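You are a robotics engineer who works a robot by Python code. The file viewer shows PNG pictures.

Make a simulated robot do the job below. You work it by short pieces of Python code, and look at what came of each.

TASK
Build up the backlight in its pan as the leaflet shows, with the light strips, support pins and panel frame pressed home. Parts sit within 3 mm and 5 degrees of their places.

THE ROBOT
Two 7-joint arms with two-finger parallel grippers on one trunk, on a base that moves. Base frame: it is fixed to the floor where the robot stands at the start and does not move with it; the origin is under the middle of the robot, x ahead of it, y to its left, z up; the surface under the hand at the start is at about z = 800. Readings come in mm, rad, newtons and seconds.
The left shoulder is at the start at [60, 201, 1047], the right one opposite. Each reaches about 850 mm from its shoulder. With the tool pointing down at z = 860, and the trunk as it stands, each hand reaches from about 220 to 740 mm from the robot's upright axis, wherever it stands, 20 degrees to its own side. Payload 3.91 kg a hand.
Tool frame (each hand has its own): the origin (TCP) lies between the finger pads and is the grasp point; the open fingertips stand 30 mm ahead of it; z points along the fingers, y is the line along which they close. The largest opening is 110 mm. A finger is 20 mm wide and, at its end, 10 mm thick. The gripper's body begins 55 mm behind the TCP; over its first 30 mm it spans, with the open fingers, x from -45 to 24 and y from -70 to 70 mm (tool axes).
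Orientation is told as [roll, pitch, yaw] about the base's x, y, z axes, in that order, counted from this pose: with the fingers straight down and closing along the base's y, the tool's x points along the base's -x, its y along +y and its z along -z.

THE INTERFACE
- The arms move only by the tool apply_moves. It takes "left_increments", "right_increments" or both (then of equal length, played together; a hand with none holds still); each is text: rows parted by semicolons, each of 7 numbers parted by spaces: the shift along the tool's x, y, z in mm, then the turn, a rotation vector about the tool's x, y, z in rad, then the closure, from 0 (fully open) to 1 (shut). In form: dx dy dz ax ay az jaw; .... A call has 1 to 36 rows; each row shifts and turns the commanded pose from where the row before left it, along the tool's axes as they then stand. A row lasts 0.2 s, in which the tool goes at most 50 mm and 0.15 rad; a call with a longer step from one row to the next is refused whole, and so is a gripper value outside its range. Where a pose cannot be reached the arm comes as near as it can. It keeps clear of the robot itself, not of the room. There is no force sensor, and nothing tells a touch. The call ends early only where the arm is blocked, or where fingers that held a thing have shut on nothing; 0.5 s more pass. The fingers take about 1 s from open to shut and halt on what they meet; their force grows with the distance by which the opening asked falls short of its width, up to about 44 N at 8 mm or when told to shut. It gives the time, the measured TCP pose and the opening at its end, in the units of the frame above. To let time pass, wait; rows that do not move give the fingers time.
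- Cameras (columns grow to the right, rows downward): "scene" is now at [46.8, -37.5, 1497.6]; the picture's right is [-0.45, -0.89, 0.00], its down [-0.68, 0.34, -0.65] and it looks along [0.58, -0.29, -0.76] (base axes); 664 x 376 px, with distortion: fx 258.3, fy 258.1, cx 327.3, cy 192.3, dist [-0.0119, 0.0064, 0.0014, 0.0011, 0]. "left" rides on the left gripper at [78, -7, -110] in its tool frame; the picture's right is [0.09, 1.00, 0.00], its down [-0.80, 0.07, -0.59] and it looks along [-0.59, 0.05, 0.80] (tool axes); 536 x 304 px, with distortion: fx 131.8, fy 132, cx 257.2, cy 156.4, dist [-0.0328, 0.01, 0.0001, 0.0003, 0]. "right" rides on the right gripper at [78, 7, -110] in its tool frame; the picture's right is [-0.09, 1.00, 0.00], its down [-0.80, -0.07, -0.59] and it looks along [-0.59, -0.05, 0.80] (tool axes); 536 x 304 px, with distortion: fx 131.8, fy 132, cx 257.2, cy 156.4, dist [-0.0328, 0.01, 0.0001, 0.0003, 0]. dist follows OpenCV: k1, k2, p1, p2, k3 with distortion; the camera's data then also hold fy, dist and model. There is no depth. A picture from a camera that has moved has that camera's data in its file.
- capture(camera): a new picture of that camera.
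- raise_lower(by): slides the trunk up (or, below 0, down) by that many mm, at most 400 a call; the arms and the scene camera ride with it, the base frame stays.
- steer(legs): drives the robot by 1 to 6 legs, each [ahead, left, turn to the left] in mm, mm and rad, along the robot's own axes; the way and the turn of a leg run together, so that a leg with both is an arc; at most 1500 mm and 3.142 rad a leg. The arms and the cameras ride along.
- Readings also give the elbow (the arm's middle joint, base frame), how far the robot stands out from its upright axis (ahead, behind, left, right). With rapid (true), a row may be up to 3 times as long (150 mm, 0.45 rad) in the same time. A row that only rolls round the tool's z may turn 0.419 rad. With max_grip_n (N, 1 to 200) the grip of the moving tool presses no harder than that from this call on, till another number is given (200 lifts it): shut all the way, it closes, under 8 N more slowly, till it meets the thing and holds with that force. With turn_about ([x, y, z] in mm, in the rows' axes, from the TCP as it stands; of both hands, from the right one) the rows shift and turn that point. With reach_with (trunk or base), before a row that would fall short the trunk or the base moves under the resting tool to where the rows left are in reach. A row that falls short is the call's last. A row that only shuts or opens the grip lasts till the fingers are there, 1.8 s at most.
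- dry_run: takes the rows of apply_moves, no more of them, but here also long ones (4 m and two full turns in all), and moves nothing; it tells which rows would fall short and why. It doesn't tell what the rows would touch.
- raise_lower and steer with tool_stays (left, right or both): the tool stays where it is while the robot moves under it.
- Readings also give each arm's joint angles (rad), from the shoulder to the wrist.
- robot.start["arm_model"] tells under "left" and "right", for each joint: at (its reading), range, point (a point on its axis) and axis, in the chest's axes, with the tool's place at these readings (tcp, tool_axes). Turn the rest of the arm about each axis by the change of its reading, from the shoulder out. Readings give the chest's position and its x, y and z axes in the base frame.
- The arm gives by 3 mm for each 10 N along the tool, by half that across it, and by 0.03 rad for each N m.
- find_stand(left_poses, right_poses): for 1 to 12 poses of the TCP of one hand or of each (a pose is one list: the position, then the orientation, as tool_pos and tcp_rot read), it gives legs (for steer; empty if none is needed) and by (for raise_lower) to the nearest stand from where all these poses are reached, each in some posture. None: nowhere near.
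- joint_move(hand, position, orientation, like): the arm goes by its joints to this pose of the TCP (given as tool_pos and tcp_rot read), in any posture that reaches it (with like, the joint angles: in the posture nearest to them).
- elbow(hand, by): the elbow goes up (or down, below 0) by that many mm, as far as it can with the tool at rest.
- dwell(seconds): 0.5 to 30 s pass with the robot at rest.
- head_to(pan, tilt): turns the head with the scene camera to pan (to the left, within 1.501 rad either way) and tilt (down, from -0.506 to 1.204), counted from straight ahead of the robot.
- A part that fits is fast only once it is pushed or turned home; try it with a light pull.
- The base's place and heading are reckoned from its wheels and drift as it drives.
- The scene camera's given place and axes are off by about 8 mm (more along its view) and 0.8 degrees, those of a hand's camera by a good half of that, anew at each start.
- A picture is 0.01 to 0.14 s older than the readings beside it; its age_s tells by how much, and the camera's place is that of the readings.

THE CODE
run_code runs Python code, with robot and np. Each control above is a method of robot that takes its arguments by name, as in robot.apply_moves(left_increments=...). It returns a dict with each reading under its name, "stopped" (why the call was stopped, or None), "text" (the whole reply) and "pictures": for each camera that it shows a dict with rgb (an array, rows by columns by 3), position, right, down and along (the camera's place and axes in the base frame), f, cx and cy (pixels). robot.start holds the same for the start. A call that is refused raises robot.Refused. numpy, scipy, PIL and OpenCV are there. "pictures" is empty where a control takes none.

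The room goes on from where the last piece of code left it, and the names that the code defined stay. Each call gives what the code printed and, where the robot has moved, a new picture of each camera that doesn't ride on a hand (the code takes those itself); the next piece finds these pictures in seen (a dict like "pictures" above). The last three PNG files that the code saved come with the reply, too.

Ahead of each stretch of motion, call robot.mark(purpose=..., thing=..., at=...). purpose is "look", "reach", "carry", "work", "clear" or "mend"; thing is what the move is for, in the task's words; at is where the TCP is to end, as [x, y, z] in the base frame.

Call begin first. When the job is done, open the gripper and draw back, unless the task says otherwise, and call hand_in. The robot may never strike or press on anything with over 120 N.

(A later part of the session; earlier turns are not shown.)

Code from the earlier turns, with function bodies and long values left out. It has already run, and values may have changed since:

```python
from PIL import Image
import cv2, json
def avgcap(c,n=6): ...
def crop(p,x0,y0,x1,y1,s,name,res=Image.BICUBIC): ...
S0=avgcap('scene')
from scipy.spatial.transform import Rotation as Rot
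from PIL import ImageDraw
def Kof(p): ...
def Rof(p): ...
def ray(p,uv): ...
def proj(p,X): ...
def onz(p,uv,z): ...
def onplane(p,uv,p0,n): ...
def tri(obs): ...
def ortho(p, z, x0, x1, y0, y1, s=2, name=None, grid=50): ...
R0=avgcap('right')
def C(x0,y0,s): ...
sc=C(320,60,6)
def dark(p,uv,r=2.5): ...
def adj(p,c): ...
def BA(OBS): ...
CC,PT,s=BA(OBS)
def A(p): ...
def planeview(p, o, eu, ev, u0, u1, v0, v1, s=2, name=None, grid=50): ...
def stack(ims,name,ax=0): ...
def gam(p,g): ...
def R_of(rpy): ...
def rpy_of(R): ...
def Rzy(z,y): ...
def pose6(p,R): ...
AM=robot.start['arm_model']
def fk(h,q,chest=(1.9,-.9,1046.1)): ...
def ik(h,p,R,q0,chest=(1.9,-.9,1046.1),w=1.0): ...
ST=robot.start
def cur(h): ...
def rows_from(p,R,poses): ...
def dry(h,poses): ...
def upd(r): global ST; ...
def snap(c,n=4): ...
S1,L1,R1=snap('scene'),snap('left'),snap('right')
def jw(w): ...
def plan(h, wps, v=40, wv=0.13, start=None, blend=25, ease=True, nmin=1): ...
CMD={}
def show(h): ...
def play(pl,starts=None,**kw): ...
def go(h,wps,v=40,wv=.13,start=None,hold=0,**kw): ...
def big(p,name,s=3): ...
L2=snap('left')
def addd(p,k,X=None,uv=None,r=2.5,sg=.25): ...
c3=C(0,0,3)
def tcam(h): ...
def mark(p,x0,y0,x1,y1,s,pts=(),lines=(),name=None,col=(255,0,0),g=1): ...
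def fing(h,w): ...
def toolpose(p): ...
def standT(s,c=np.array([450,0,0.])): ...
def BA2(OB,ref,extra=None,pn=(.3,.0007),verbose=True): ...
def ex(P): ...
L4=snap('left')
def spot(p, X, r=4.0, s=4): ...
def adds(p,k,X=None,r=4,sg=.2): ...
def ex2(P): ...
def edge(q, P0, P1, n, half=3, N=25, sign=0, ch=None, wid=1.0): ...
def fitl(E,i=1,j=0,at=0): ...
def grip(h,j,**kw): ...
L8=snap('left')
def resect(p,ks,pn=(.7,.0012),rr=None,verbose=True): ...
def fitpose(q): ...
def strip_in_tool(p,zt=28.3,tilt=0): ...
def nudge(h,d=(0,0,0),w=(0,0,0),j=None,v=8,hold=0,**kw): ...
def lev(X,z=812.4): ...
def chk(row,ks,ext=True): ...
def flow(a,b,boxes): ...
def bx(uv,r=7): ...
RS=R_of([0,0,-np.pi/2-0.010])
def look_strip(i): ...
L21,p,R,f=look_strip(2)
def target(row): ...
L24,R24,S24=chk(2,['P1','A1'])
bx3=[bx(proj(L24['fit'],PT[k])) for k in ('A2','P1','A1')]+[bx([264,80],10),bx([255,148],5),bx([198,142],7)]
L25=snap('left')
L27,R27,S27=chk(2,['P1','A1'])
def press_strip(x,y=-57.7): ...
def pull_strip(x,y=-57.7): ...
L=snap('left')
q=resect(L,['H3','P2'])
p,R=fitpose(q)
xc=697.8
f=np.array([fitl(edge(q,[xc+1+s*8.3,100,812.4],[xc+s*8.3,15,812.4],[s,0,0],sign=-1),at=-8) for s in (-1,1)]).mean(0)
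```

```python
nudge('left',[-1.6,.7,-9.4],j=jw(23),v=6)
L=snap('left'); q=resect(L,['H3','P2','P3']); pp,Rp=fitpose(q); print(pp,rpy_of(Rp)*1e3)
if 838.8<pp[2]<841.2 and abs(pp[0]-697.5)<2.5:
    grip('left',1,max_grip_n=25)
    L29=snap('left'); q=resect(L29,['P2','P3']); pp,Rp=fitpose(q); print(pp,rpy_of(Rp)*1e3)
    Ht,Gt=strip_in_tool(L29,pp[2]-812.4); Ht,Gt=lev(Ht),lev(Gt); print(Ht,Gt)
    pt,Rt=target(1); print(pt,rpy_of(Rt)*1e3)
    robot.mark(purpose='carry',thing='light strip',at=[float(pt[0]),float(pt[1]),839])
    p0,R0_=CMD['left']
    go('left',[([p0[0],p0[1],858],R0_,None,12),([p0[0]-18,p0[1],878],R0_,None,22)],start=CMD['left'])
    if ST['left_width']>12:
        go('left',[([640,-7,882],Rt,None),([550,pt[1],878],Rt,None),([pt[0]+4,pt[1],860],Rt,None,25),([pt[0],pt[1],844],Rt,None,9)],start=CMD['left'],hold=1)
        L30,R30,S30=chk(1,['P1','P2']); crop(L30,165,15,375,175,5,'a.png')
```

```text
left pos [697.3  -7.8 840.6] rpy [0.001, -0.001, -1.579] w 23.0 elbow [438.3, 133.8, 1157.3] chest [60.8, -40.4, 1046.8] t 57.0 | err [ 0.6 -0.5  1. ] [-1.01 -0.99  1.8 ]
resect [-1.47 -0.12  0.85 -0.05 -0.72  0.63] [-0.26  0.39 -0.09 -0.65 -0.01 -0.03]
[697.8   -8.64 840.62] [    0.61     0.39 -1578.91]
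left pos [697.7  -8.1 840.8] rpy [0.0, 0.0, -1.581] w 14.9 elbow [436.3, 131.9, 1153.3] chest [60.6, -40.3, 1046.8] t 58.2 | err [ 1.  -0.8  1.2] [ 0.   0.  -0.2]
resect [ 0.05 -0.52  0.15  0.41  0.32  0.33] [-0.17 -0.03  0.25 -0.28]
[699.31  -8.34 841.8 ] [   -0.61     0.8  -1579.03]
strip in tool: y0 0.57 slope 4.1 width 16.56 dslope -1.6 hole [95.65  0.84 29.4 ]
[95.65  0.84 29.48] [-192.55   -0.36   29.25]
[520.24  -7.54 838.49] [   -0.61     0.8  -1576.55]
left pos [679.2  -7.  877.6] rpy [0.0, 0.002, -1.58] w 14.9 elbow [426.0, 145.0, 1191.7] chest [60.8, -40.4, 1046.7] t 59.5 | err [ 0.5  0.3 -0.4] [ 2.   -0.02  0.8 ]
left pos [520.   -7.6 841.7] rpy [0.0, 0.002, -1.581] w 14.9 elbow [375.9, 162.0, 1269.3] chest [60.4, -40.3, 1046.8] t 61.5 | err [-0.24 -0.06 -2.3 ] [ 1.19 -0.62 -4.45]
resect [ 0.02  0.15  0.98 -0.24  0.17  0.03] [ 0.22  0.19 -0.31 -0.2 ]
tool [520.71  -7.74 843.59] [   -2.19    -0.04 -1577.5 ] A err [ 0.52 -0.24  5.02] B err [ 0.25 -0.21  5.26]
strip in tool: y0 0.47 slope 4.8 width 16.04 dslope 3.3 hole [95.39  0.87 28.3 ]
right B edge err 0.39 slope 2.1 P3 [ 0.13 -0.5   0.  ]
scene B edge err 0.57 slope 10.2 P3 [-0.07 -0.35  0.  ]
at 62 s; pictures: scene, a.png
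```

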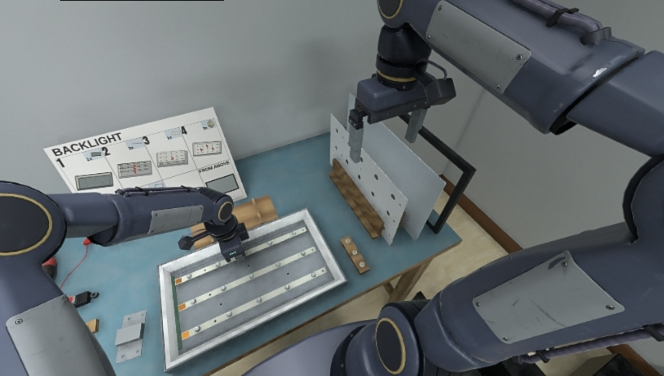

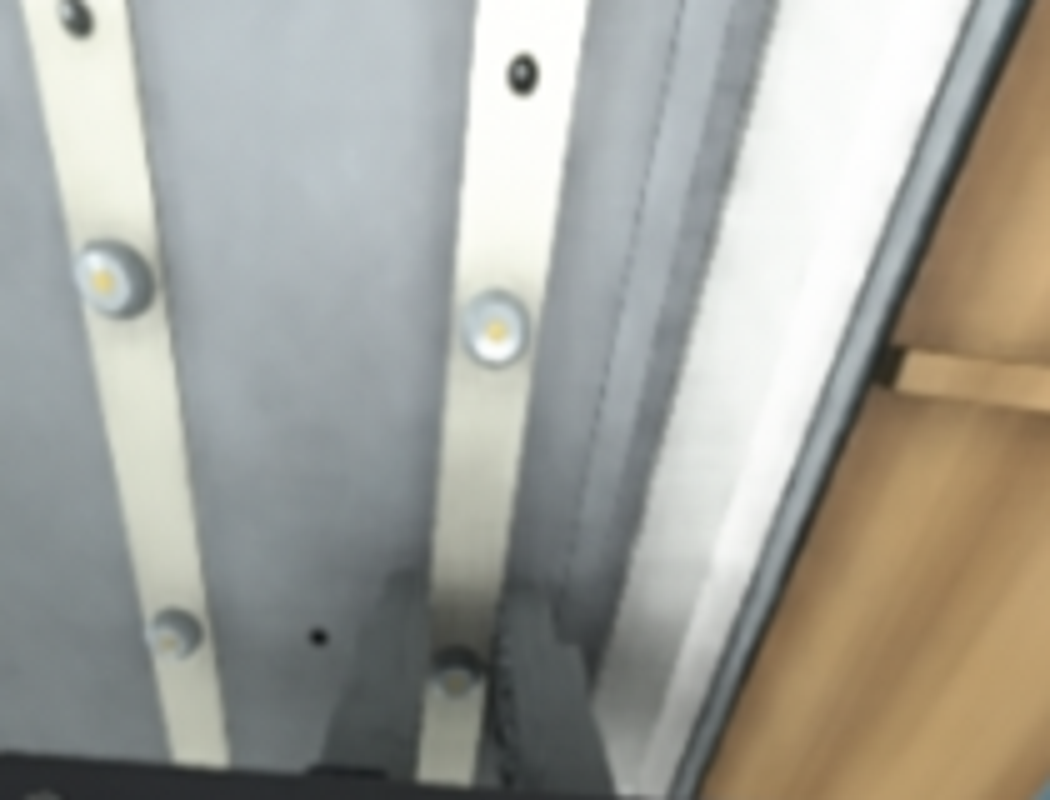

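```python
nudge('left',[-.3,.2,-5.7],[0,0,-.001],v=2)
L31,R31,S31=chk(1,['P1','P2'])
p,R=fitpose(L31['fit'])
if np.abs((p+R@Gt-PT['B1'])[:2]).max()<1.3 and np.abs((p+R@Ht-PT['A1'])[:2]).max()<1.1:
    grip('left',jw(22),max_grip_n=44)
    L31,R31,S31=chk(1,['P1','P2'])
crop(L31,215,15,315,75,6,'a.png')
```

```text
left pos [519.8  -8.2 838.8] rpy [0.0, 0.0, -1.58] w 14.9 elbow [375.5, 161.7, 1263.6] chest [60.5, -40.3, 1046.8] t 62.5 | err [-0.14 -0.86  0.5 ] [-0.81 -0.61 -2.45]
resect [-0.48 -0.31 -1.2   0.23 -0.48  0.18] [-0.02 -0.35 -0.2   0.35]
tool [519.68  -7.52 839.91] [   -0.79     0.84 -1576.93] A err [-0.53  0.01  1.43] B err [-0.64  0.03  1.41]
strip in tool: y0 0.46 slope 4.9 width 15.94 dslope 3.8 hole [95.33  0.72 28.3 ]
right B edge err -1.06 slope 17.6 P3 [ 0.13 -0.5   0.  ]
scene B edge err 0.37 slope 11.8 P3 [-0.05 -0.38  0.  ]
left pos [520.   -7.9 838.8] rpy [0.0, 0.002, -1.58] w 22.1 elbow [376.4, 162.8, 1265.7] chest [60.4, -40.3, 1046.8] t 63.5 | err [ 0.06 -0.56  0.5 ] [ 1.19 -0.62 -2.45]
resect [-0.52 -0.06 -1.03  0.19 -0.39 -0.07] [-0.2  -0.15  0.05  0.19]
tool [519.85  -7.51 839.99] [   -1.85     1.04 -1576.84] A err [-0.39  0.03  1.54] B err [-0.48  0.05  1.46]
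strip in tool: y0 0.67 slope 4.1 width 15.94 dslope 3.0 hole [95.57  0.89 28.3 ]
right B edge err -1.09 slope 17.4 P3 [ 0.13 -0.33  0.  ]
scene B edge err 0.12 slope 14.7 P3 [-0.04 -0.3   0.  ]
at 63 s; pictures: scene, a.png
```

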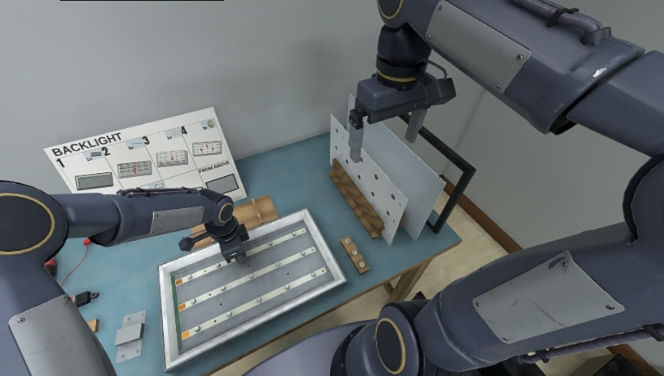

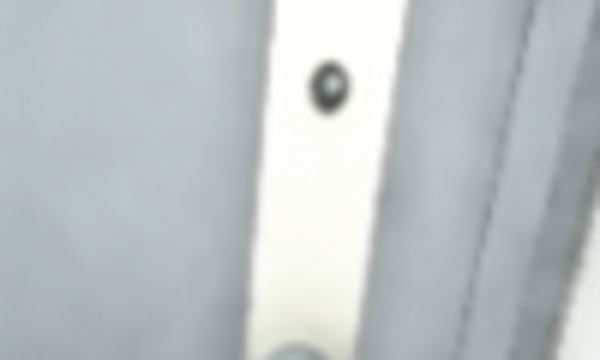

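```python
L32=press_strip(520.0,-58.5)
La,Lb=pull_strip(520.0,-58.5)
```

```text
left pos [518.6 -59.2 841.1] rpy [-0.001, 0.0, -1.584] w 0.0 elbow [382.0, 127.9, 1256.0] chest [60.3, -41.8, 1046.6] t 66.1 | err [-1.4 -0.7 13.1] [ 0.01  1.   -3.2 ]
left pos [520.2 -57.5 842.6] rpy [0.001, -0.001, -1.587] w 0.0 elbow [384.3, 128.1, 1257.2] chest [62.4, -41.5, 1047.7] t 67.2 | err [ 0.2  1.  -1.4] [-1.01 -0.99 -6.2 ]
left pos [520.1 -57.6 843.1] rpy [-0.001, 0.001, -1.587] w 22.3 elbow [381.5, 130.1, 1261.2] chest [62.3, -41.4, 1047.9] t 67.9 | err [ 0.1  0.9 -0.9] [ 1.01  0.99 -6.2 ]
left pos [519.4 -57.7 837.9] rpy [0.002, 0.0, -1.585] w 21.9 elbow [384.3, 130.0, 1257.4] chest [62.2, -41.4, 1048.0] t 68.7 | err [-0.6  0.8  0.2] [-0.02 -2.   -4.2 ]
left pos [521.  -58.  839.4] rpy [0.0, 0.0, -1.584] w 15.6 elbow [383.7, 129.1, 1257.0] chest [61.9, -41.5, 1047.9] t 70.4 | err [1.  0.5 1.7] [ 0.   0.  -3.2]
left pos [519.5 -59.4 839.6] rpy [-0.002, 0.001, -1.582] w 15.7 elbow [381.5, 125.2, 1258.8] chest [62.4, -41.4, 1047.9] t 71.4 | err [-0.5 -0.9 -1.1] [ 1.02  1.99 -1.2 ]
[[-0.    0.1  -0.08  0.16  0.42]
 [-0.3  -0.4  -0.48 -0.25 -0.27]]
at 71 s; pictures: scene, a.png
```

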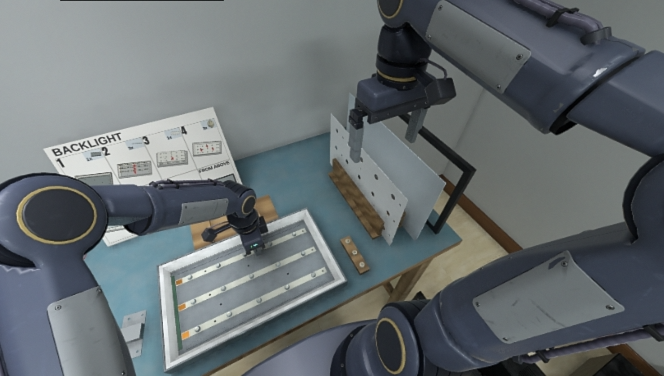

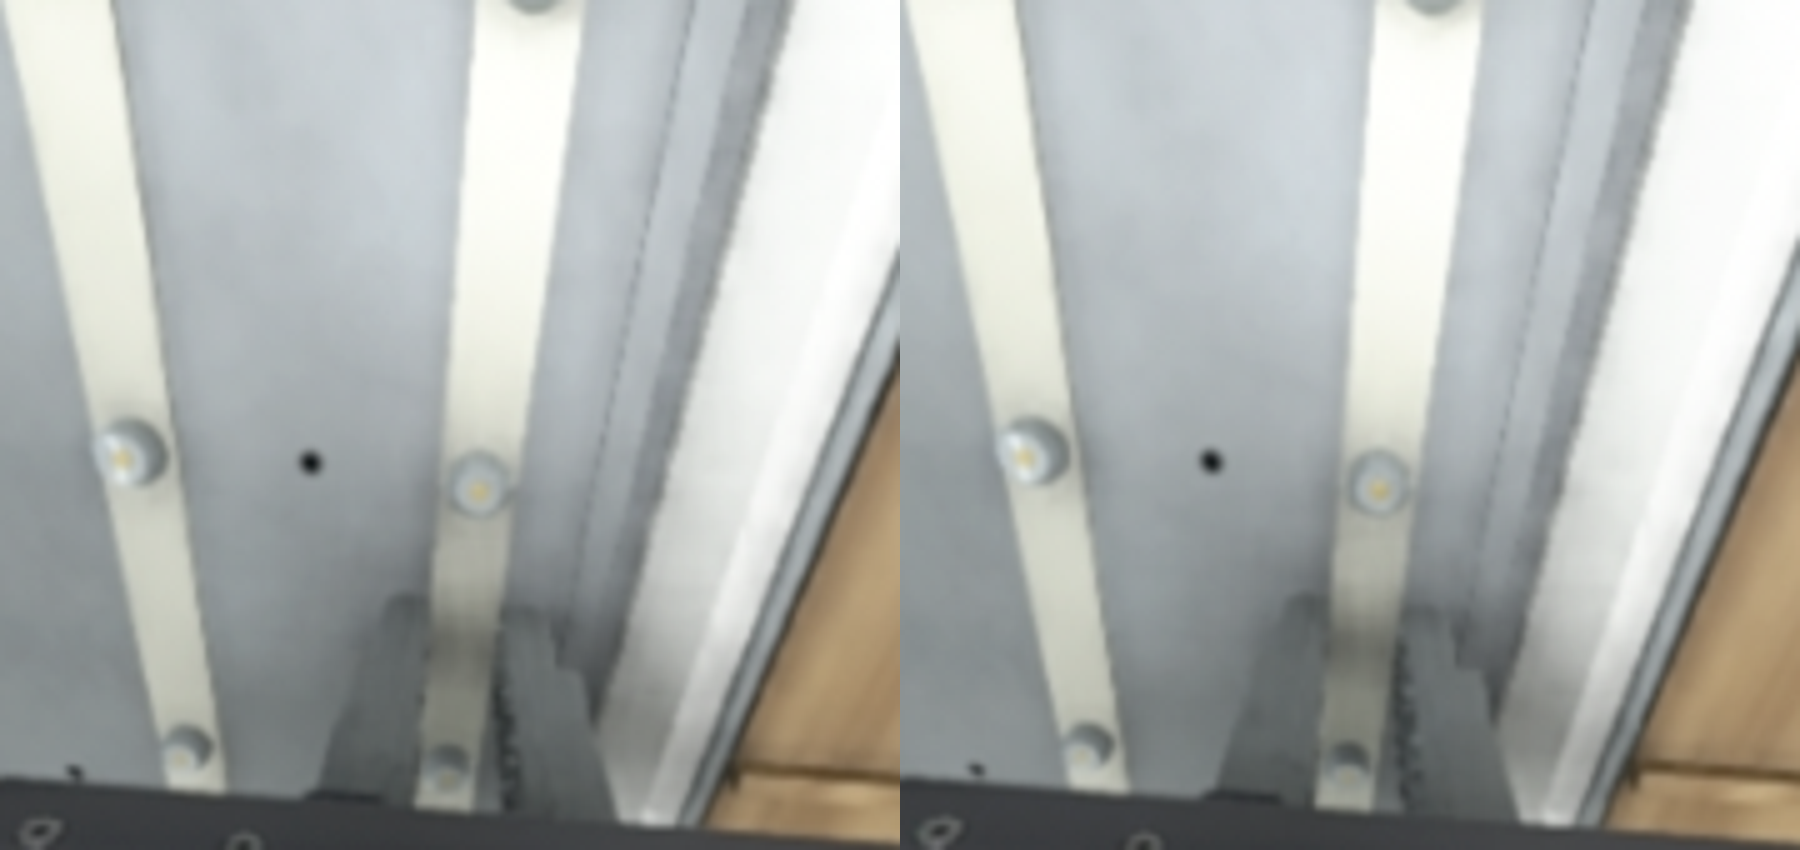

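```python
r=nudge('left',[0,0,3],v=1.5,hold=1); Lc=snap('left')
if r['stopped']: CMD['left']=cur('left')
print(flow(La,Lc,[bx([260,106],9),bx([227,102],6),bx([191,101],9)]).T)
```

```text
STOPPED: stopped in row 4 (left hand): the held thing left the tool; the commanded pose is now the measured one
time: 72.3
left_tool_pos: [520.1, -56.6, 843.0]
left_tcp_rot: [-0.004, 0.003, -1.584]
left_width: 11.5
left_joint angles: [-0.374, 0.979, 0.148, 1.597, -0.602, 0.836, -0.648]
left_elbow: [382.1, 128.7, 1255.1]
right_tool_pos: [394.9, -335.6, 1203.7]
right_tcp_rot: [0.002, 0.003, -0.001]
right_width: 109.8
right_joint angles: [0.276, -0.112, 0.361, 1.557, -0.312, 1.712, 0.044]
right_elbow: [84.1, -347.9, 1362.9]
left joints allow a turn about the tool's z of: [2.618, -4.887]
trunk travel left (down, up): [-491.0, 99.0]
robot x, y, heading: [62.4, -37.4, -0.004]
stands out: [516.0, 287.0, 292.0, 368.0]
chest position: [62.3, -41.5, 1047.9]
chest axes: [[1.0, -0.0015, -0.0016], [0.0015, 1.0, 0.0008], [0.0016, -0.0008, 1.0]]
head pan, tilt: [-0.464, 0.867]
stopped in row 4 (left hand): the held thing left the tool; the commanded pose is now the measured one
left pos [520.1 -56.6 843. ] rpy [-0.004, 0.003, -1.584] w 11.5 elbow [382.1, 128.7, 1255.1] chest [62.3, -41.5, 1047.9] t 72.3 | err [ 0.1  1.9 -0.7] [ 3.05  3.96 -3.2 ]
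[[-0.18  0.7   1.75]
 [-0.76 -0.66 -0.59]]
at 72 s; pictures: scene
```

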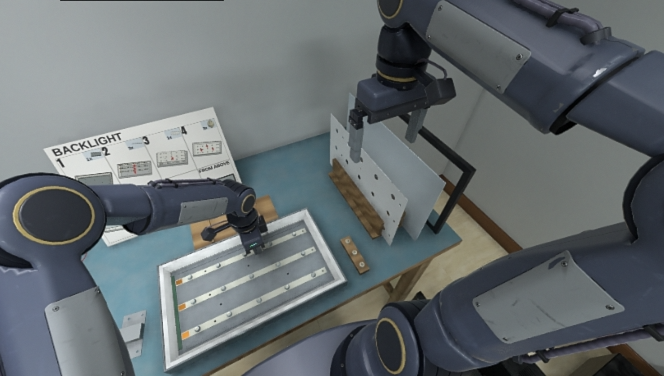

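```python
PC=np.array([450.3,-20.9,0]); PYAW=-0.0108
def pan(x,y,z): return PC+Rot.from_rotvec([0,0,PYAW]).apply([x,y,z])
RP=Rot.from_rotvec([0,0,PYAW]).as_matrix()
def section(q,x0,x1,z0,z1,ys,s=12,axis=0):
    xs=x0+(np.arange((x1-x0)*s)+.5)/s; zs=z1-(np.arange((z1-z0)*s)+.5)/s; X,Z=np.meshgrid(xs,zs); acc=0
    for y in ys:
        Q=np.c_[X.ravel(),np.full(X.size,y),Z.ravel()] if axis==0 else np.c_[np.full(X.size,y),X.ravel(),Z.ravel()]
        uv=proj(q,PC+Q@RP.T).reshape(*X.shape,2).astype(np.float32)
        acc=acc+cv2.remap(q['rgb'].astype(np.float32),uv[...,0],uv[...,1],cv2.INTER_CUBIC)
    im=Image.fromarray(np.clip(acc/len(ys),0,255).astype(np.uint8)); d=ImageDraw.Draw(im)
    for x in range(x0,x1,5):
        d.text(((x-x0)*s,0),str(x),fill=(255,0,0))
        for z in range(z0,z1,5):
            a,b=(x-x0)*s,(z1-z)*s; d.line([a-3,b,a+3,b],fill=(255,0,0)); d.line([a,b-3,a,b+3],fill=(255,0,0))
    for z in range(z0,z1,5): d.text((0,(z1-z)*s),str(z),fill=(255,0,0))
    return im
ys=np.arange(-10,50,2)
ims=[section(p['fit'],95,145,795,845,ys) for p in (L8,L24,L31,L2,L4,L21)]
stack([stack(ims[:3],'t.png',1),stack(ims[3:],'t.png',1)],'a.png')
import os; os.remove('t.png')
for p in (L8,L24,L31,L2,L4,L21): print(RP.T@(p['fit']['position']-PC))
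```

```text
[-77.6   88.85 960.83]
[ -6.77  88.5  951.31]
[ 62.7   88.35 951.44]
[  60.64  164.51 1097.04]
[160.94  90.03 961.74]
[199.28  88.16 961.89]
at 72 s; pictures: a.png
```

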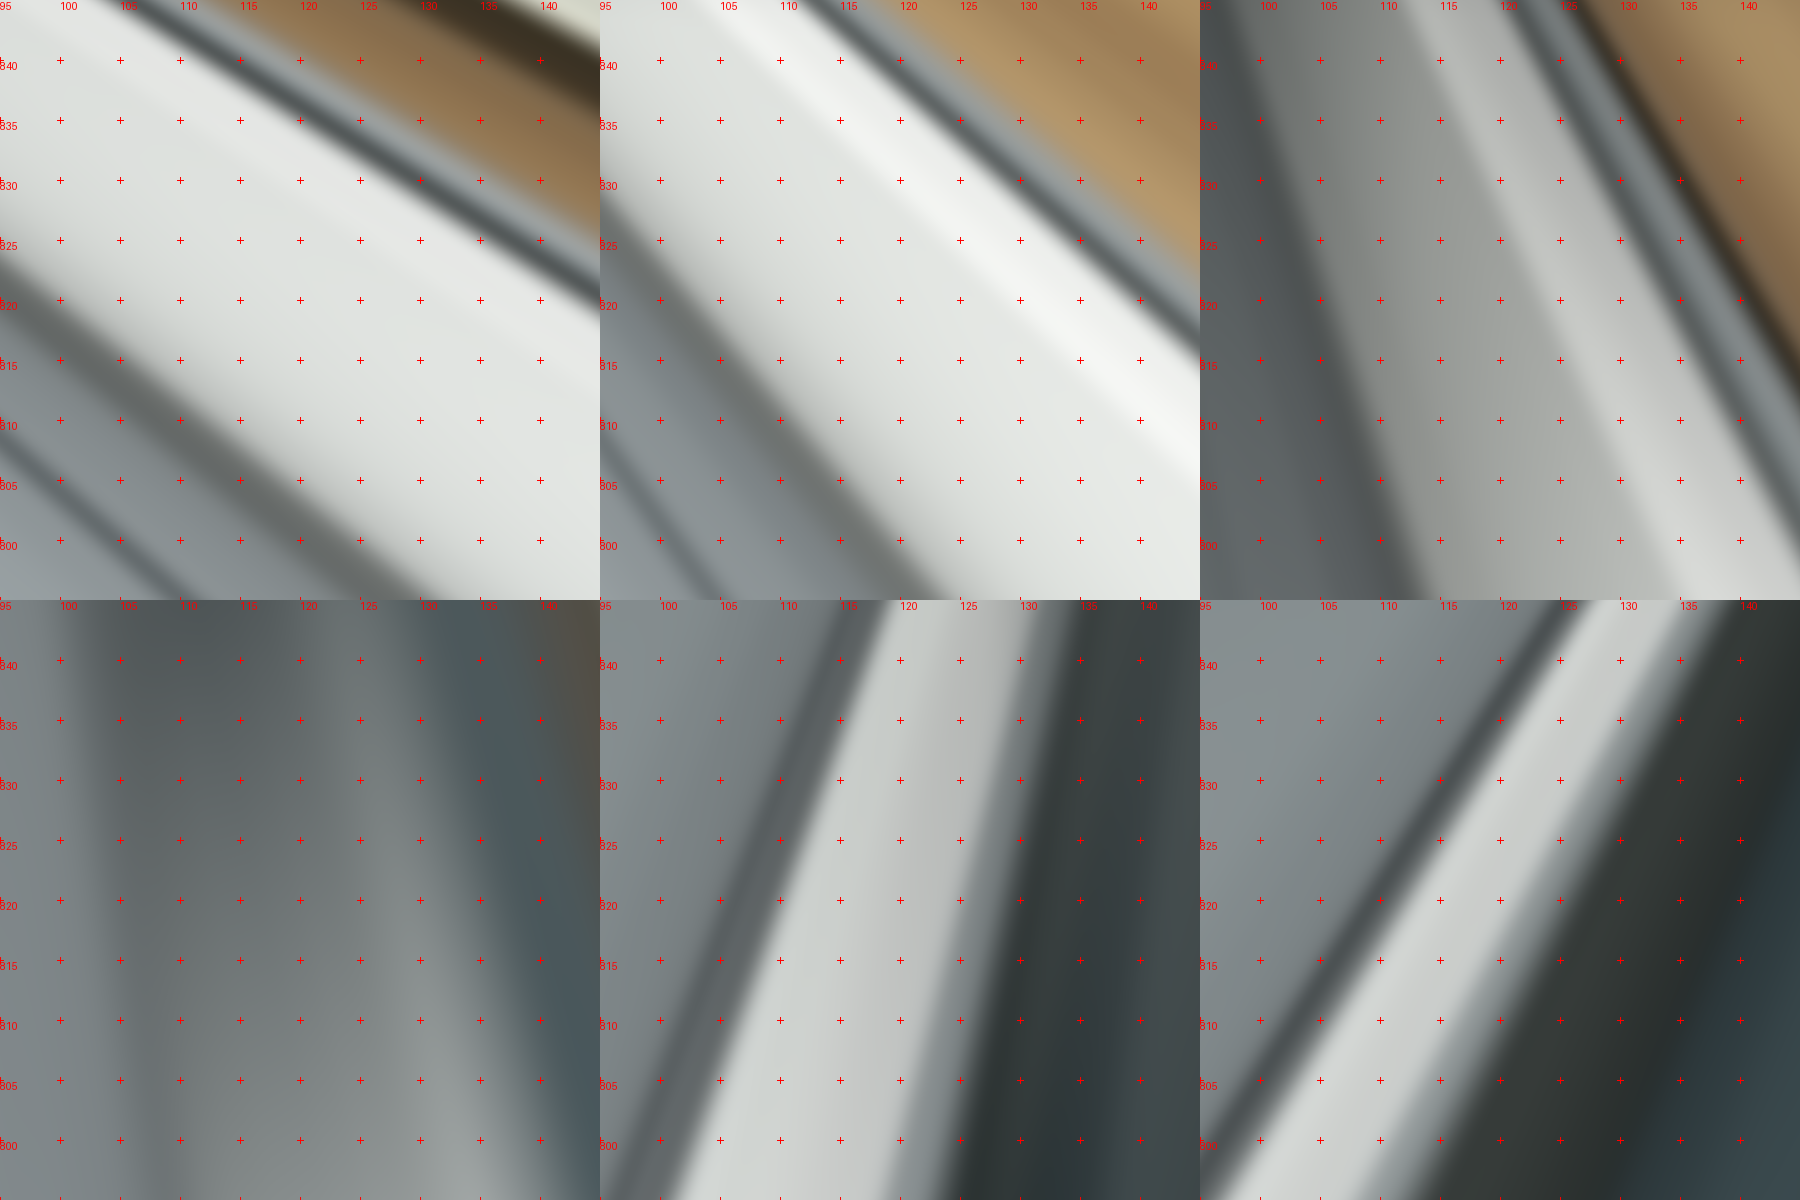

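```python
xs=np.arange(-60,60,4)
ims=[section(p['fit'],180,230,795,845,xs,axis=1,s=10) for p in (L2,L1,S1,R1)]
ims2=[section(p['fit'],-230,-180,795,845,xs if p is not L21 else np.arange(-90,-30,4),axis=1,s=10) for p in (L21,L1,S1,R1)]
stack([stack(ims,'t.png',1),stack(ims2,'t.png',1)],'a.png'); os.remove('t.png')
t=A(tcam('left'))
for uv in ((495,497),(430,575),(1050,540),(1110,612),(268,800),(1243,820)): print(uv,onplane(t,c3(*uv),[24,0,0],[1,0,0]))
pR,RR=toolpose(R0)
for uv in ((812,210),(785,112),(745,260),(655,272)):
    print(uv,[RR.T@(onplane(S0['fit'],sc(*uv),[0,y,0],[0,1,0])-pR) for y in (-290,-310)])
Sx=snap('scene'); resect(Sx,['P1','P3']); Rx=snap('right')
crop(gam(Sx,.7),320,80,490,260,7,'b.png'); crop(gam(Rx,.7),110,50,300,190,8,'c.png')
```

```text
(495, 497) [ 24.   -52.33 -57.12]
(430, 575) [ 24.   -51.98 -74.74]
(1050, 540) [ 24.    52.7  -57.99]
(1110, 612) [ 24.    53.67 -73.99]
(268, 800) [  24.    -48.91 -100.37]
(1243, 820) [ 24.    49.84 -99.84]
(812, 210) [array([ 103.44,    4.2 , -130.16]), array([  89.21,  -15.8 , -118.13])]
(785, 112) [array([  89.96,    4.2 , -143.17]), array([  74.65,  -15.8 , -132.17])]
(745, 260) [array([  93.26,    4.2 , -114.35]), array([  78.22,  -15.8 , -101.05])]
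(655, 272) [array([  72.71,    4.2 , -100.59]), array([ 56.03, -15.8 , -86.19])]
resect [-0.07 -0.01 -0.01 -0.04 -0.08  0.27] [-0.2  -0.4   0.14  0.42]
at 72 s; pictures: a.png, b.png, c.png
```

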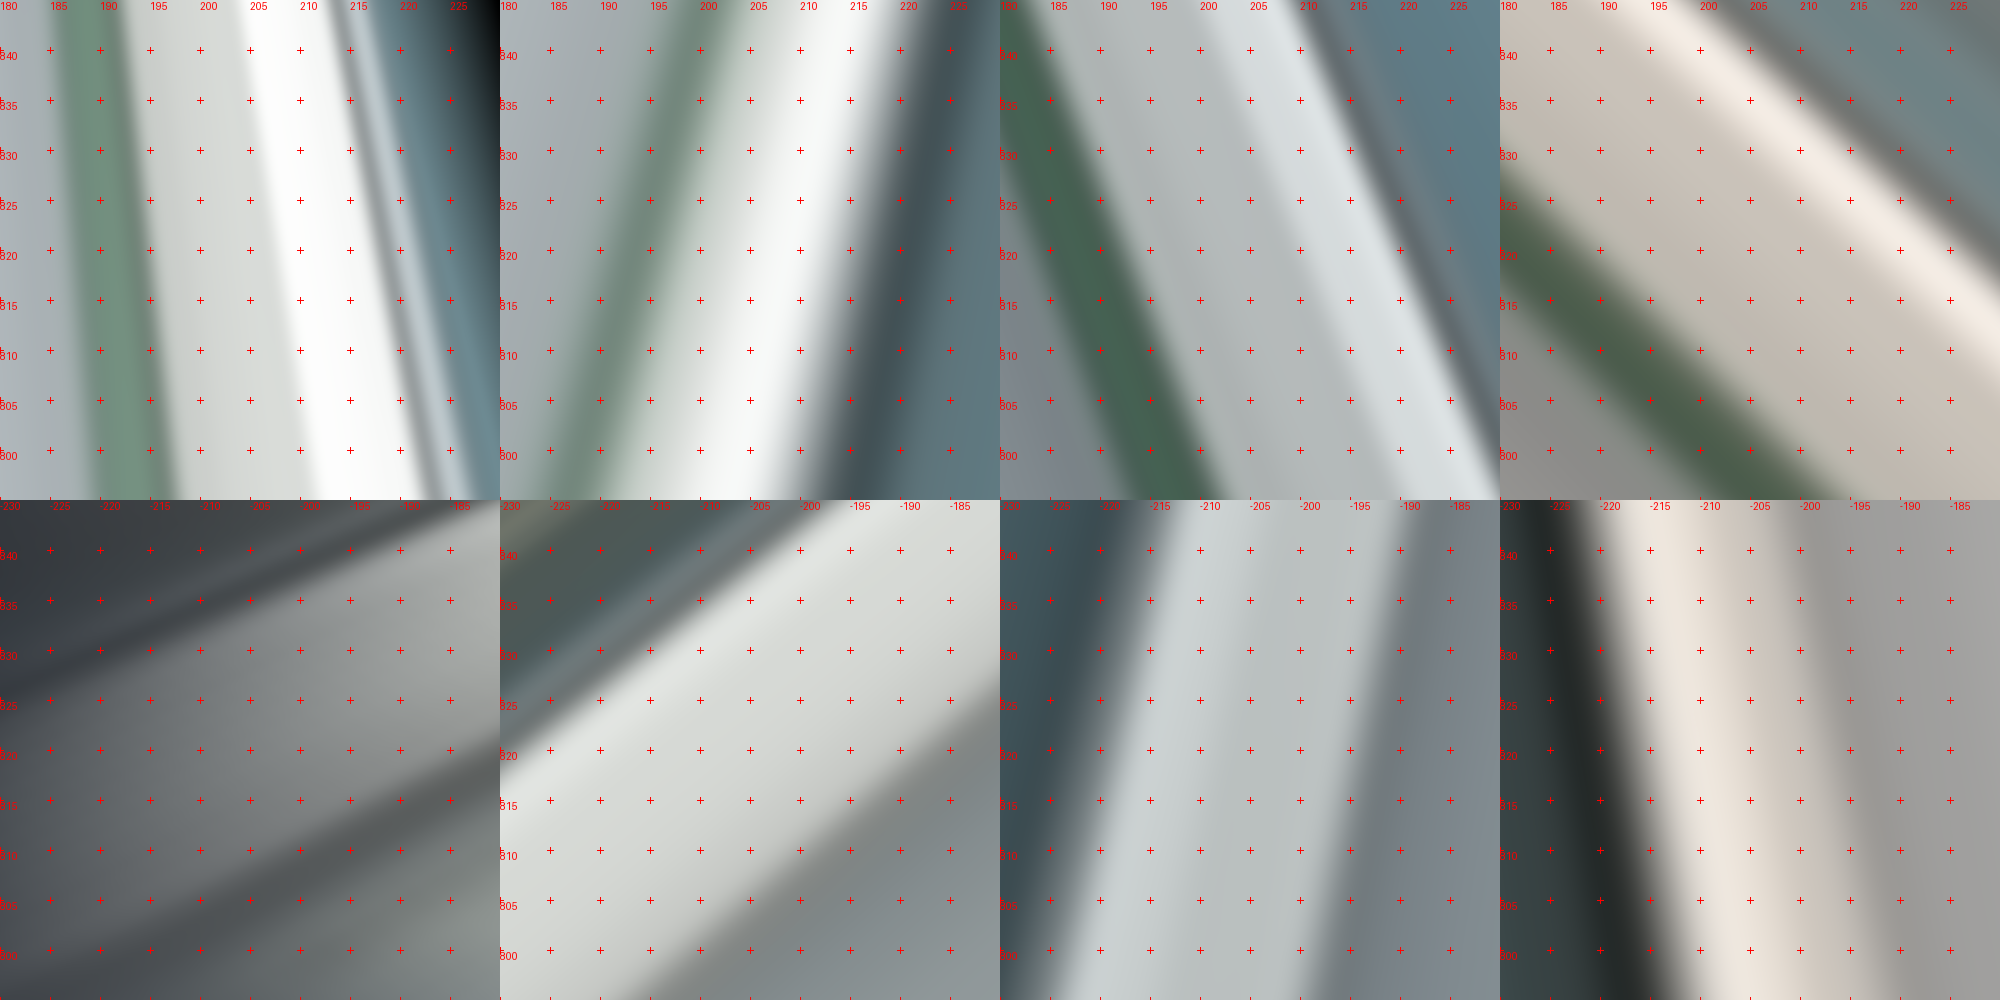

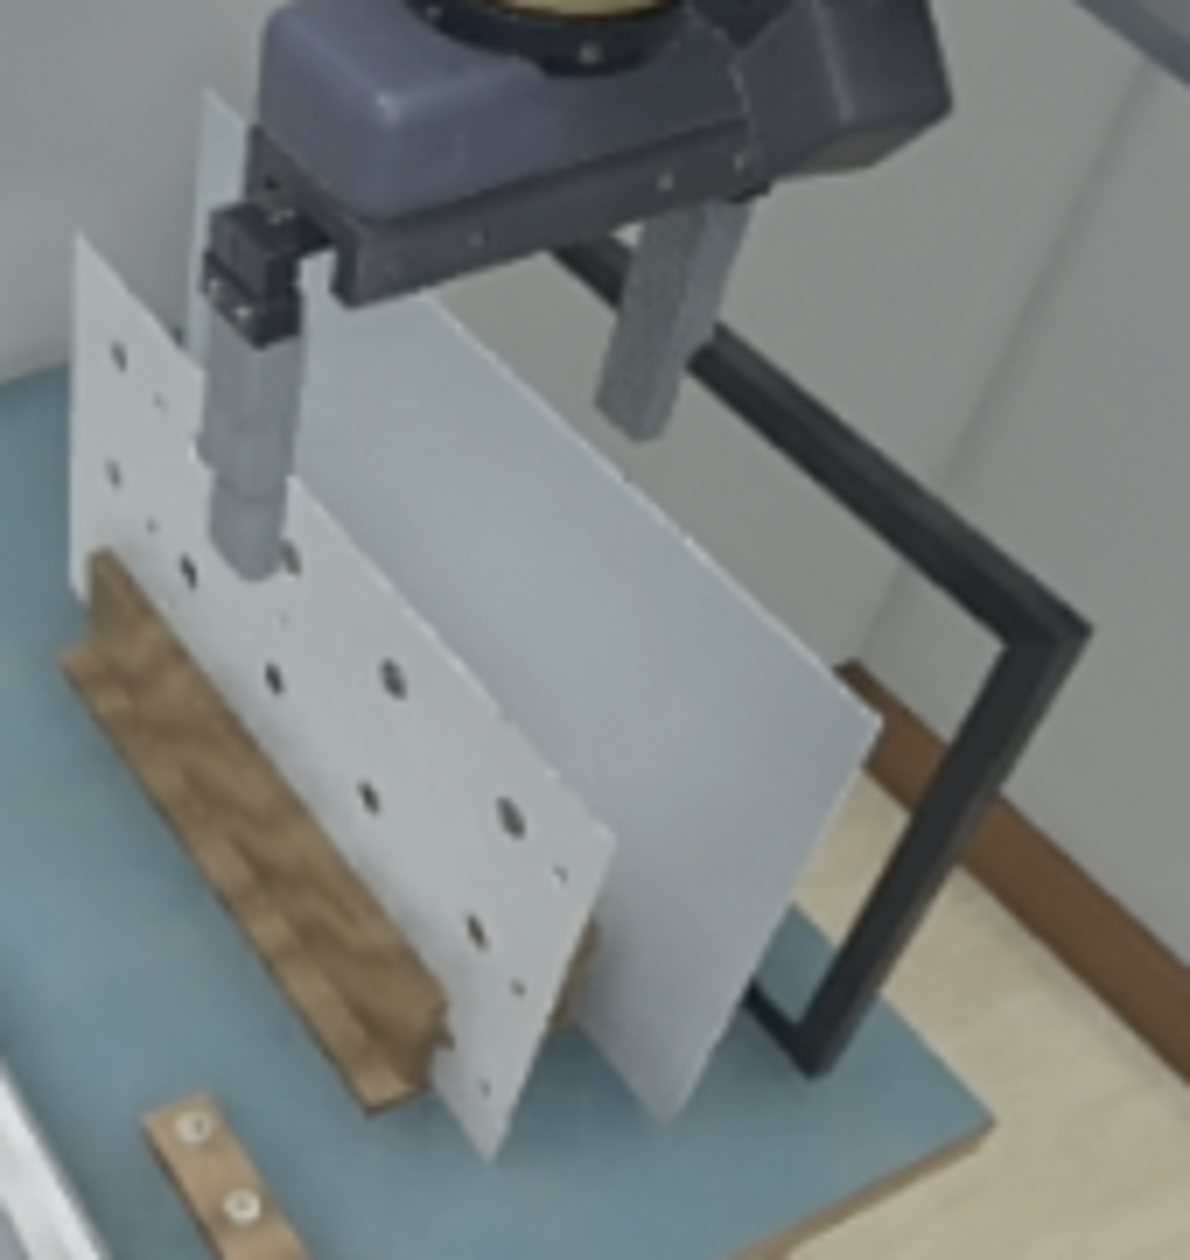

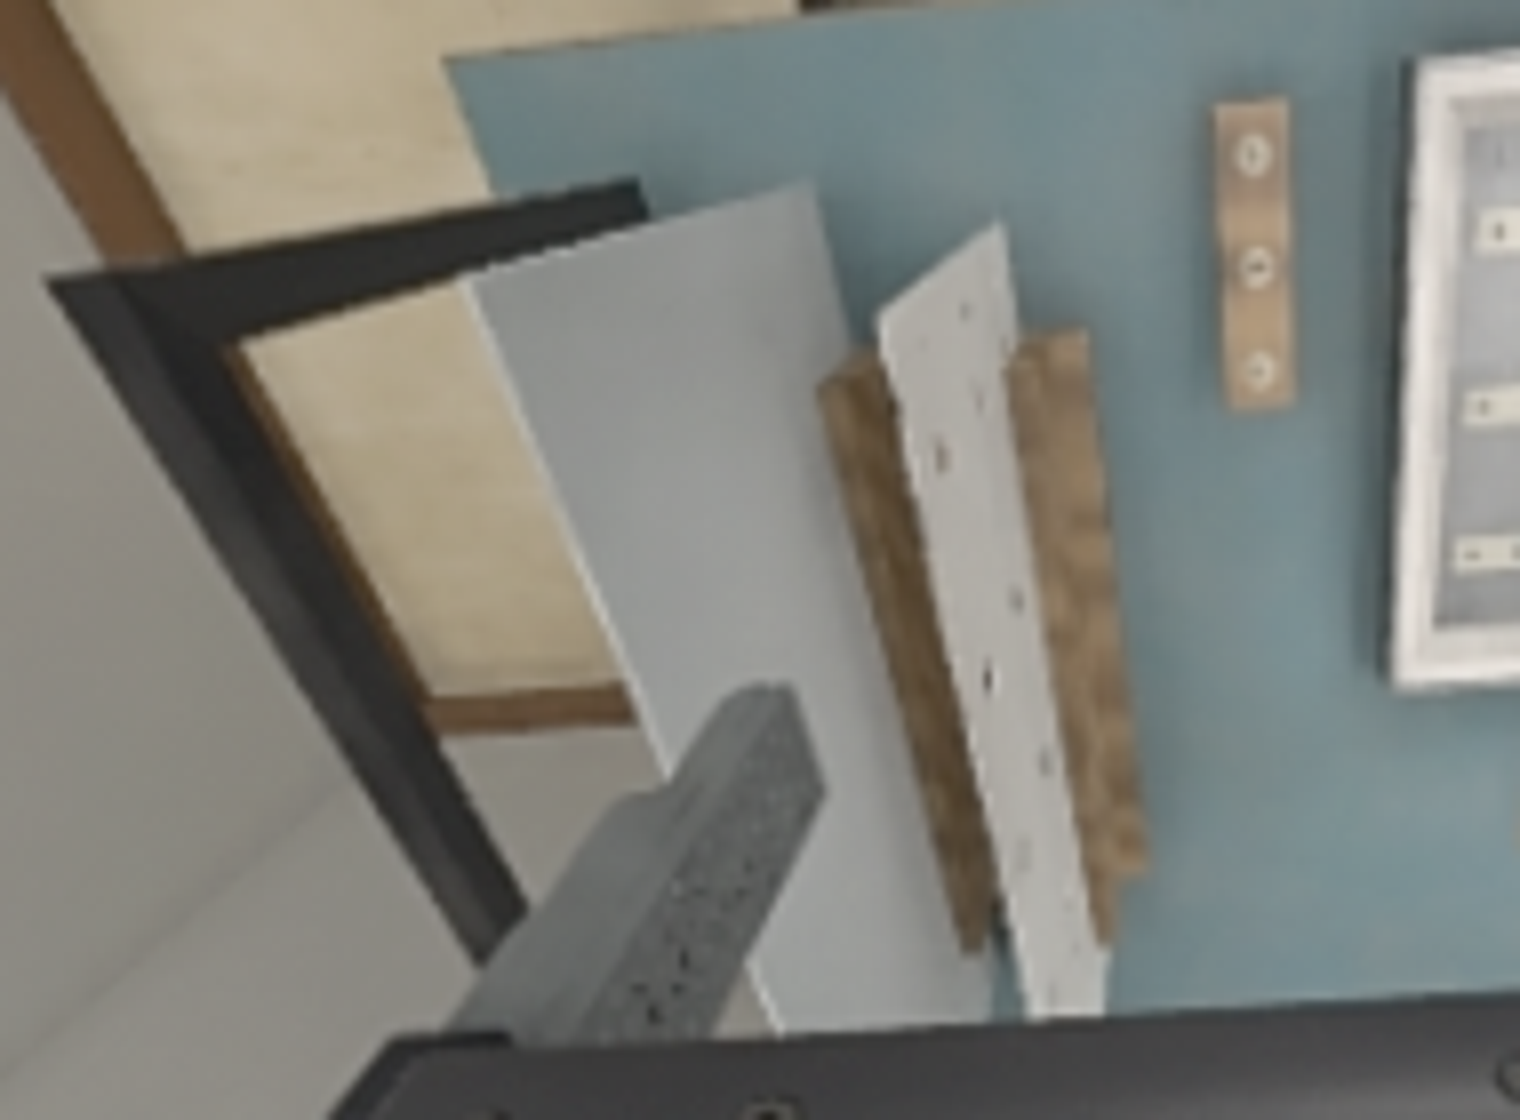

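```python
def sim(h,wps,chest,q0,start=None,step=15,pr=True):
    q=np.array(q0,float); st=start or fk(h,q,chest)[:2]; lo,hi=np.array(AM[h]['range']).T
    for w in wps:
        pl=plan(h,[w],v=step,wv=.06,start=st,ease=False); me=0; mq=0; mm=9
        for p,R,j in pl:
            q2,e=ik(h,p,R,q,chest,w=3); me=max(me,e); mq=max(mq,np.abs(q2-q).max()); q=q2; mm=min(mm,(q-lo).min(),(hi-q).min())
        st=(np.array(w[0],float),w[1])
        if pr: print(np.round(st[0]),q,'err %.1f dq %.2f margin %.2f'%(me,mq,mm),'elbow',np.round(fk(h,q,chest)[2][3]))
    return q
Rg=Rzy([1,0,0],[0,1,0])
def Rpl(th): return RP@Rzy([0,np.cos(th),-np.sin(th)],[0,np.sin(th),np.cos(th)])
path=[([290,-406,1000],Rg,.7),([310,-406,935],Rg,.7),([365,-406,935],Rg,.7),([365,-406,1015],Rg,.7),([467,-211,960],Rpl(.14),.7),([467,-211,862],Rpl(.14),.7),([467,-225,855],Rpl(.9),.7)]
ch=np.array(ST['chest position'])
for b in ([-100,0,1047],[-130,-20,1047],[-130,-20,947]):
    print('stand',b); b=np.array(b,float)
    sim('right',path,b,ST['right_joint angles'])
    dry('right',[(np.array(p)-b+ch,R,j) for p,R,j in path])
```

```text
stand [-100, 0, 1047]
[ 290. -406. 1000.] [-1.02 -1.27 -1.61  2.37 -0.63 -0.32 -1.08] err 0.0 dq 0.17 margin 0.20 elbow [-211. -494. 1047.]
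[ 310. -406.  935.] [-1.12 -1.42 -1.81  2.27 -0.9  -0.37 -1.03] err 0.0 dq 0.10 margin 0.05 elbow [-186. -502.  993.]
[ 365. -406.  935.] [-1.33 -1.36 -1.85  2.16 -0.78 -0.46 -1.06] err 0.0 dq 0.06 margin 0.07 elbow [-119. -527. 1003.]
[ 365. -406. 1015.] [-1.32 -1.09 -1.7   2.22 -0.54 -0.48 -1.  ] err 0.0 dq 0.05 margin 0.15 elbow [-116. -528. 1093.]
[ 467. -211.  960.] [-2.2  -1.42 -1.77  1.13 -0.25  1.36 -0.02] err 2.5 dq 0.15 margin 0.05 elbow [ 156. -473. 1004.]
[ 467. -211.  862.] [-2.2  -1.42 -2.1   1.12 -0.04  1.3  -0.32] err 18.7 dq 0.05 margin 0.05 elbow [ 156. -473. 1004.]
[ 467. -225.  855.] [-2.2  -1.42 -1.71  1.32 -1.08  1.33  0.32] err 17.1 dq 0.08 margin 0.05 elbow [ 156. -473. 1004.]
every row is in reach
stand [-130, -20, 1047]
[ 290. -406. 1000.] [-1.2  -1.09 -1.75  2.37 -0.68 -0.55 -0.93] err 0.1 dq 0.20 margin 0.23 elbow [-181. -537. 1097.]
[ 310. -406.  935.] [-1.3  -1.3  -1.92  2.26 -0.84 -0.57 -1.  ] err 0.0 dq 0.04 margin 0.17 elbow [-158. -547. 1026.]
[ 365. -406.  935.] [-1.49 -1.29 -1.94  2.13 -0.73 -0.6  -1.03] err 0.0 dq 0.05 margin 0.17 elbow [ -97. -558. 1026.]
[ 365. -406. 1015.] [-1.48 -1.03 -1.79  2.19 -0.49 -0.6  -0.99] err 0.0 dq 0.04 margin 0.22 elbow [ -98. -552. 1112.]
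[ 467. -211.  960.] [-2.2  -1.42 -1.77  1.18 -0.25  1.26 -0.01] err 30.4 dq 0.23 margin 0.05 elbow [ 126. -493. 1004.]
[ 467. -211.  862.] [-2.2  -1.42 -2.07  1.17 -0.06  1.21 -0.29] err 45.4 dq 0.04 margin 0.05 elbow [ 126. -493. 1004.]
[ 467. -225.  855.] [-2.2  -1.42 -1.73  1.35 -1.08  1.25  0.34] err 46.7 dq 0.08 margin 0.05 elbow [ 126. -493. 1004.]
every row is in reach
stand [-130, -20, 947]
[ 290. -406. 1000.] [-1.03 -0.83 -1.36  2.36 -0.38 -0.43 -0.82] err 0.0 dq 0.14 margin 0.29 elbow [-199. -501. 1088.]
[ 310. -406.  935.] [-1.24 -0.99 -1.65  2.34 -0.51 -0.54 -0.94] err 0.0 dq 0.07 margin 0.29 elbow [-162. -536. 1031.]
[ 365. -406.  935.] [-1.47 -0.97 -1.75  2.2  -0.43 -0.58 -0.97] err 0.0 dq 0.06 margin 0.35 elbow [-100. -547. 1033.]
[ 365. -406. 1015.] [-1.37 -0.73 -1.53  2.17 -0.24 -0.48 -0.87] err 0.0 dq 0.04 margin 0.45 elbow [-117. -516. 1107.]
[ 467. -211.  960.] [-2.2  -1.35 -1.57  1.22 -0.31  1.27  0.21] err 37.6 dq 0.24 margin 0.05 elbow [ 123. -497.  927.]
[ 467. -211.  862.] [-2.2  -1.42 -1.77  1.18 -0.26  1.26 -0.01] err 35.7 dq 0.04 margin 0.05 elbow [ 126. -493.  904.]
[ 467. -225.  855.] [-2.2  -1.31 -1.57  1.38 -1.03  1.37  0.45] err 58.0 dq 0.08 margin 0.05 elbow [ 121. -499.  939.]
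every row is in reach
at 72 s; pictures: scene
```

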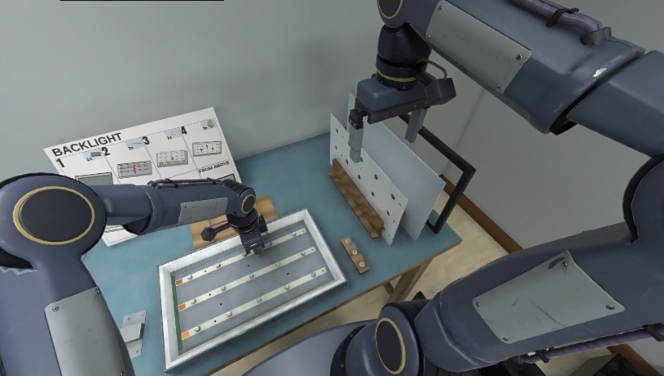

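```python
for b in ([-80,40,1047],[-100,40,1047]):
  b=np.array(b,float); print('stand',b)
  for (xe,ye,ze,Ln,yl,zl) in ((356,-406,918,388,194,811),(333,-481,936,429,214.5,829)):
    E=lambda a: pan(0,yl-Ln*np.cos(a),zl+Ln*np.sin(a))
    path=[([xe-70,ye,ze+60],Rg,.7),([xe-50,ye,ze],Rg,.7),([xe+5,ye,ze],Rg,.7),([xe+5,ye,ze+80],Rg,.7),([xe+20,ye+50,ze+90],Rg,.7),(E(.26)+[0,0,50],Rpl(.26),.7),(E(.26),Rpl(.26),.7),(E(.1)+[0,30,20],Rpl(1.05),.7)]
    dry('right',[(np.array(p)-b+ch,R,j) for p,R,j in path])
```

```text
stand [ -80.   40. 1047.]
every row is in reach
every row is in reach
stand [-100.   40. 1047.]
every row is in reach
every row is in reach
at 72 s; pictures: scene
```

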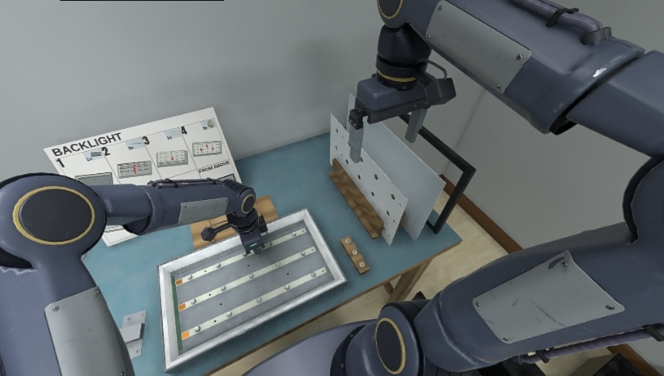

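```python
robot.mark(purpose='clear',thing='light strip',at=[595,80,980])
go('left',[([522,-55,870],RS,None,25),([595,80,980],RS,1)],start=CMD['left'],max_grip_n=44)
L33=snap('left'); L33['id']='L33'; L33['stand']=1
robot.mark(purpose='reach',thing='reflector sheet',at=[361,-406,918])
r=upd(robot.steer(legs=[[-147,77,0]])); print(r['text']); CMD.clear()
S34,L34,R34=snap('scene'),snap('left'),snap('right')
for p,n in ((S34,'S34'),(L34,'L34'),(R34,'R34')): p['id']=n; p['stand']=2
big(L34,'a.png'); big(R34,'b.png'); big(S34,'c.png')
```

```text
left pos [596.   79.5 979.6] rpy [-0.004, -0.001, -1.584] w 0.3 elbow [337.7, 222.8, 1297.1] chest [62.4, -41.0, 1047.9] t 74.2 | err [ 1.  -0.5 -0.4] [-0.95  4.01 -3.21]
time: 75.7
left_tool_pos: [453.2, 156.1, 977.0]
left_tcp_rot: [-0.002, -0.001, -1.586]
left_width: 0.3
left_joint angles: [-0.122, 0.714, 0.206, 1.388, -0.504, 1.204, -1.075]
left_elbow: [193.9, 300.2, 1295.0]
right_tool_pos: [250.3, -259.9, 1202.6]
right_tcp_rot: [0.001, 0.004, -0.004]
right_width: 109.8
right_joint angles: [0.276, -0.108, 0.361, 1.557, -0.314, 1.71, 0.044]
right_elbow: [-62.2, -270.3, 1366.5]
trunk travel left (down, up): [-491.0, 99.0]
robot x, y, heading: [-83.0, 34.9, -0.005]
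stands out: [593.0, 287.0, 336.0, 369.0]
chest position: [-81.1, 36.8, 1046.3]
chest axes: [[1.0, -0.0039, -0.0025], [0.004, 1.0, 0.0007], [0.0025, -0.0008, 1.0]]
head pan, tilt: [-0.464, 0.867]
at 76 s; pictures: scene, a.png, b.png, c.png
```

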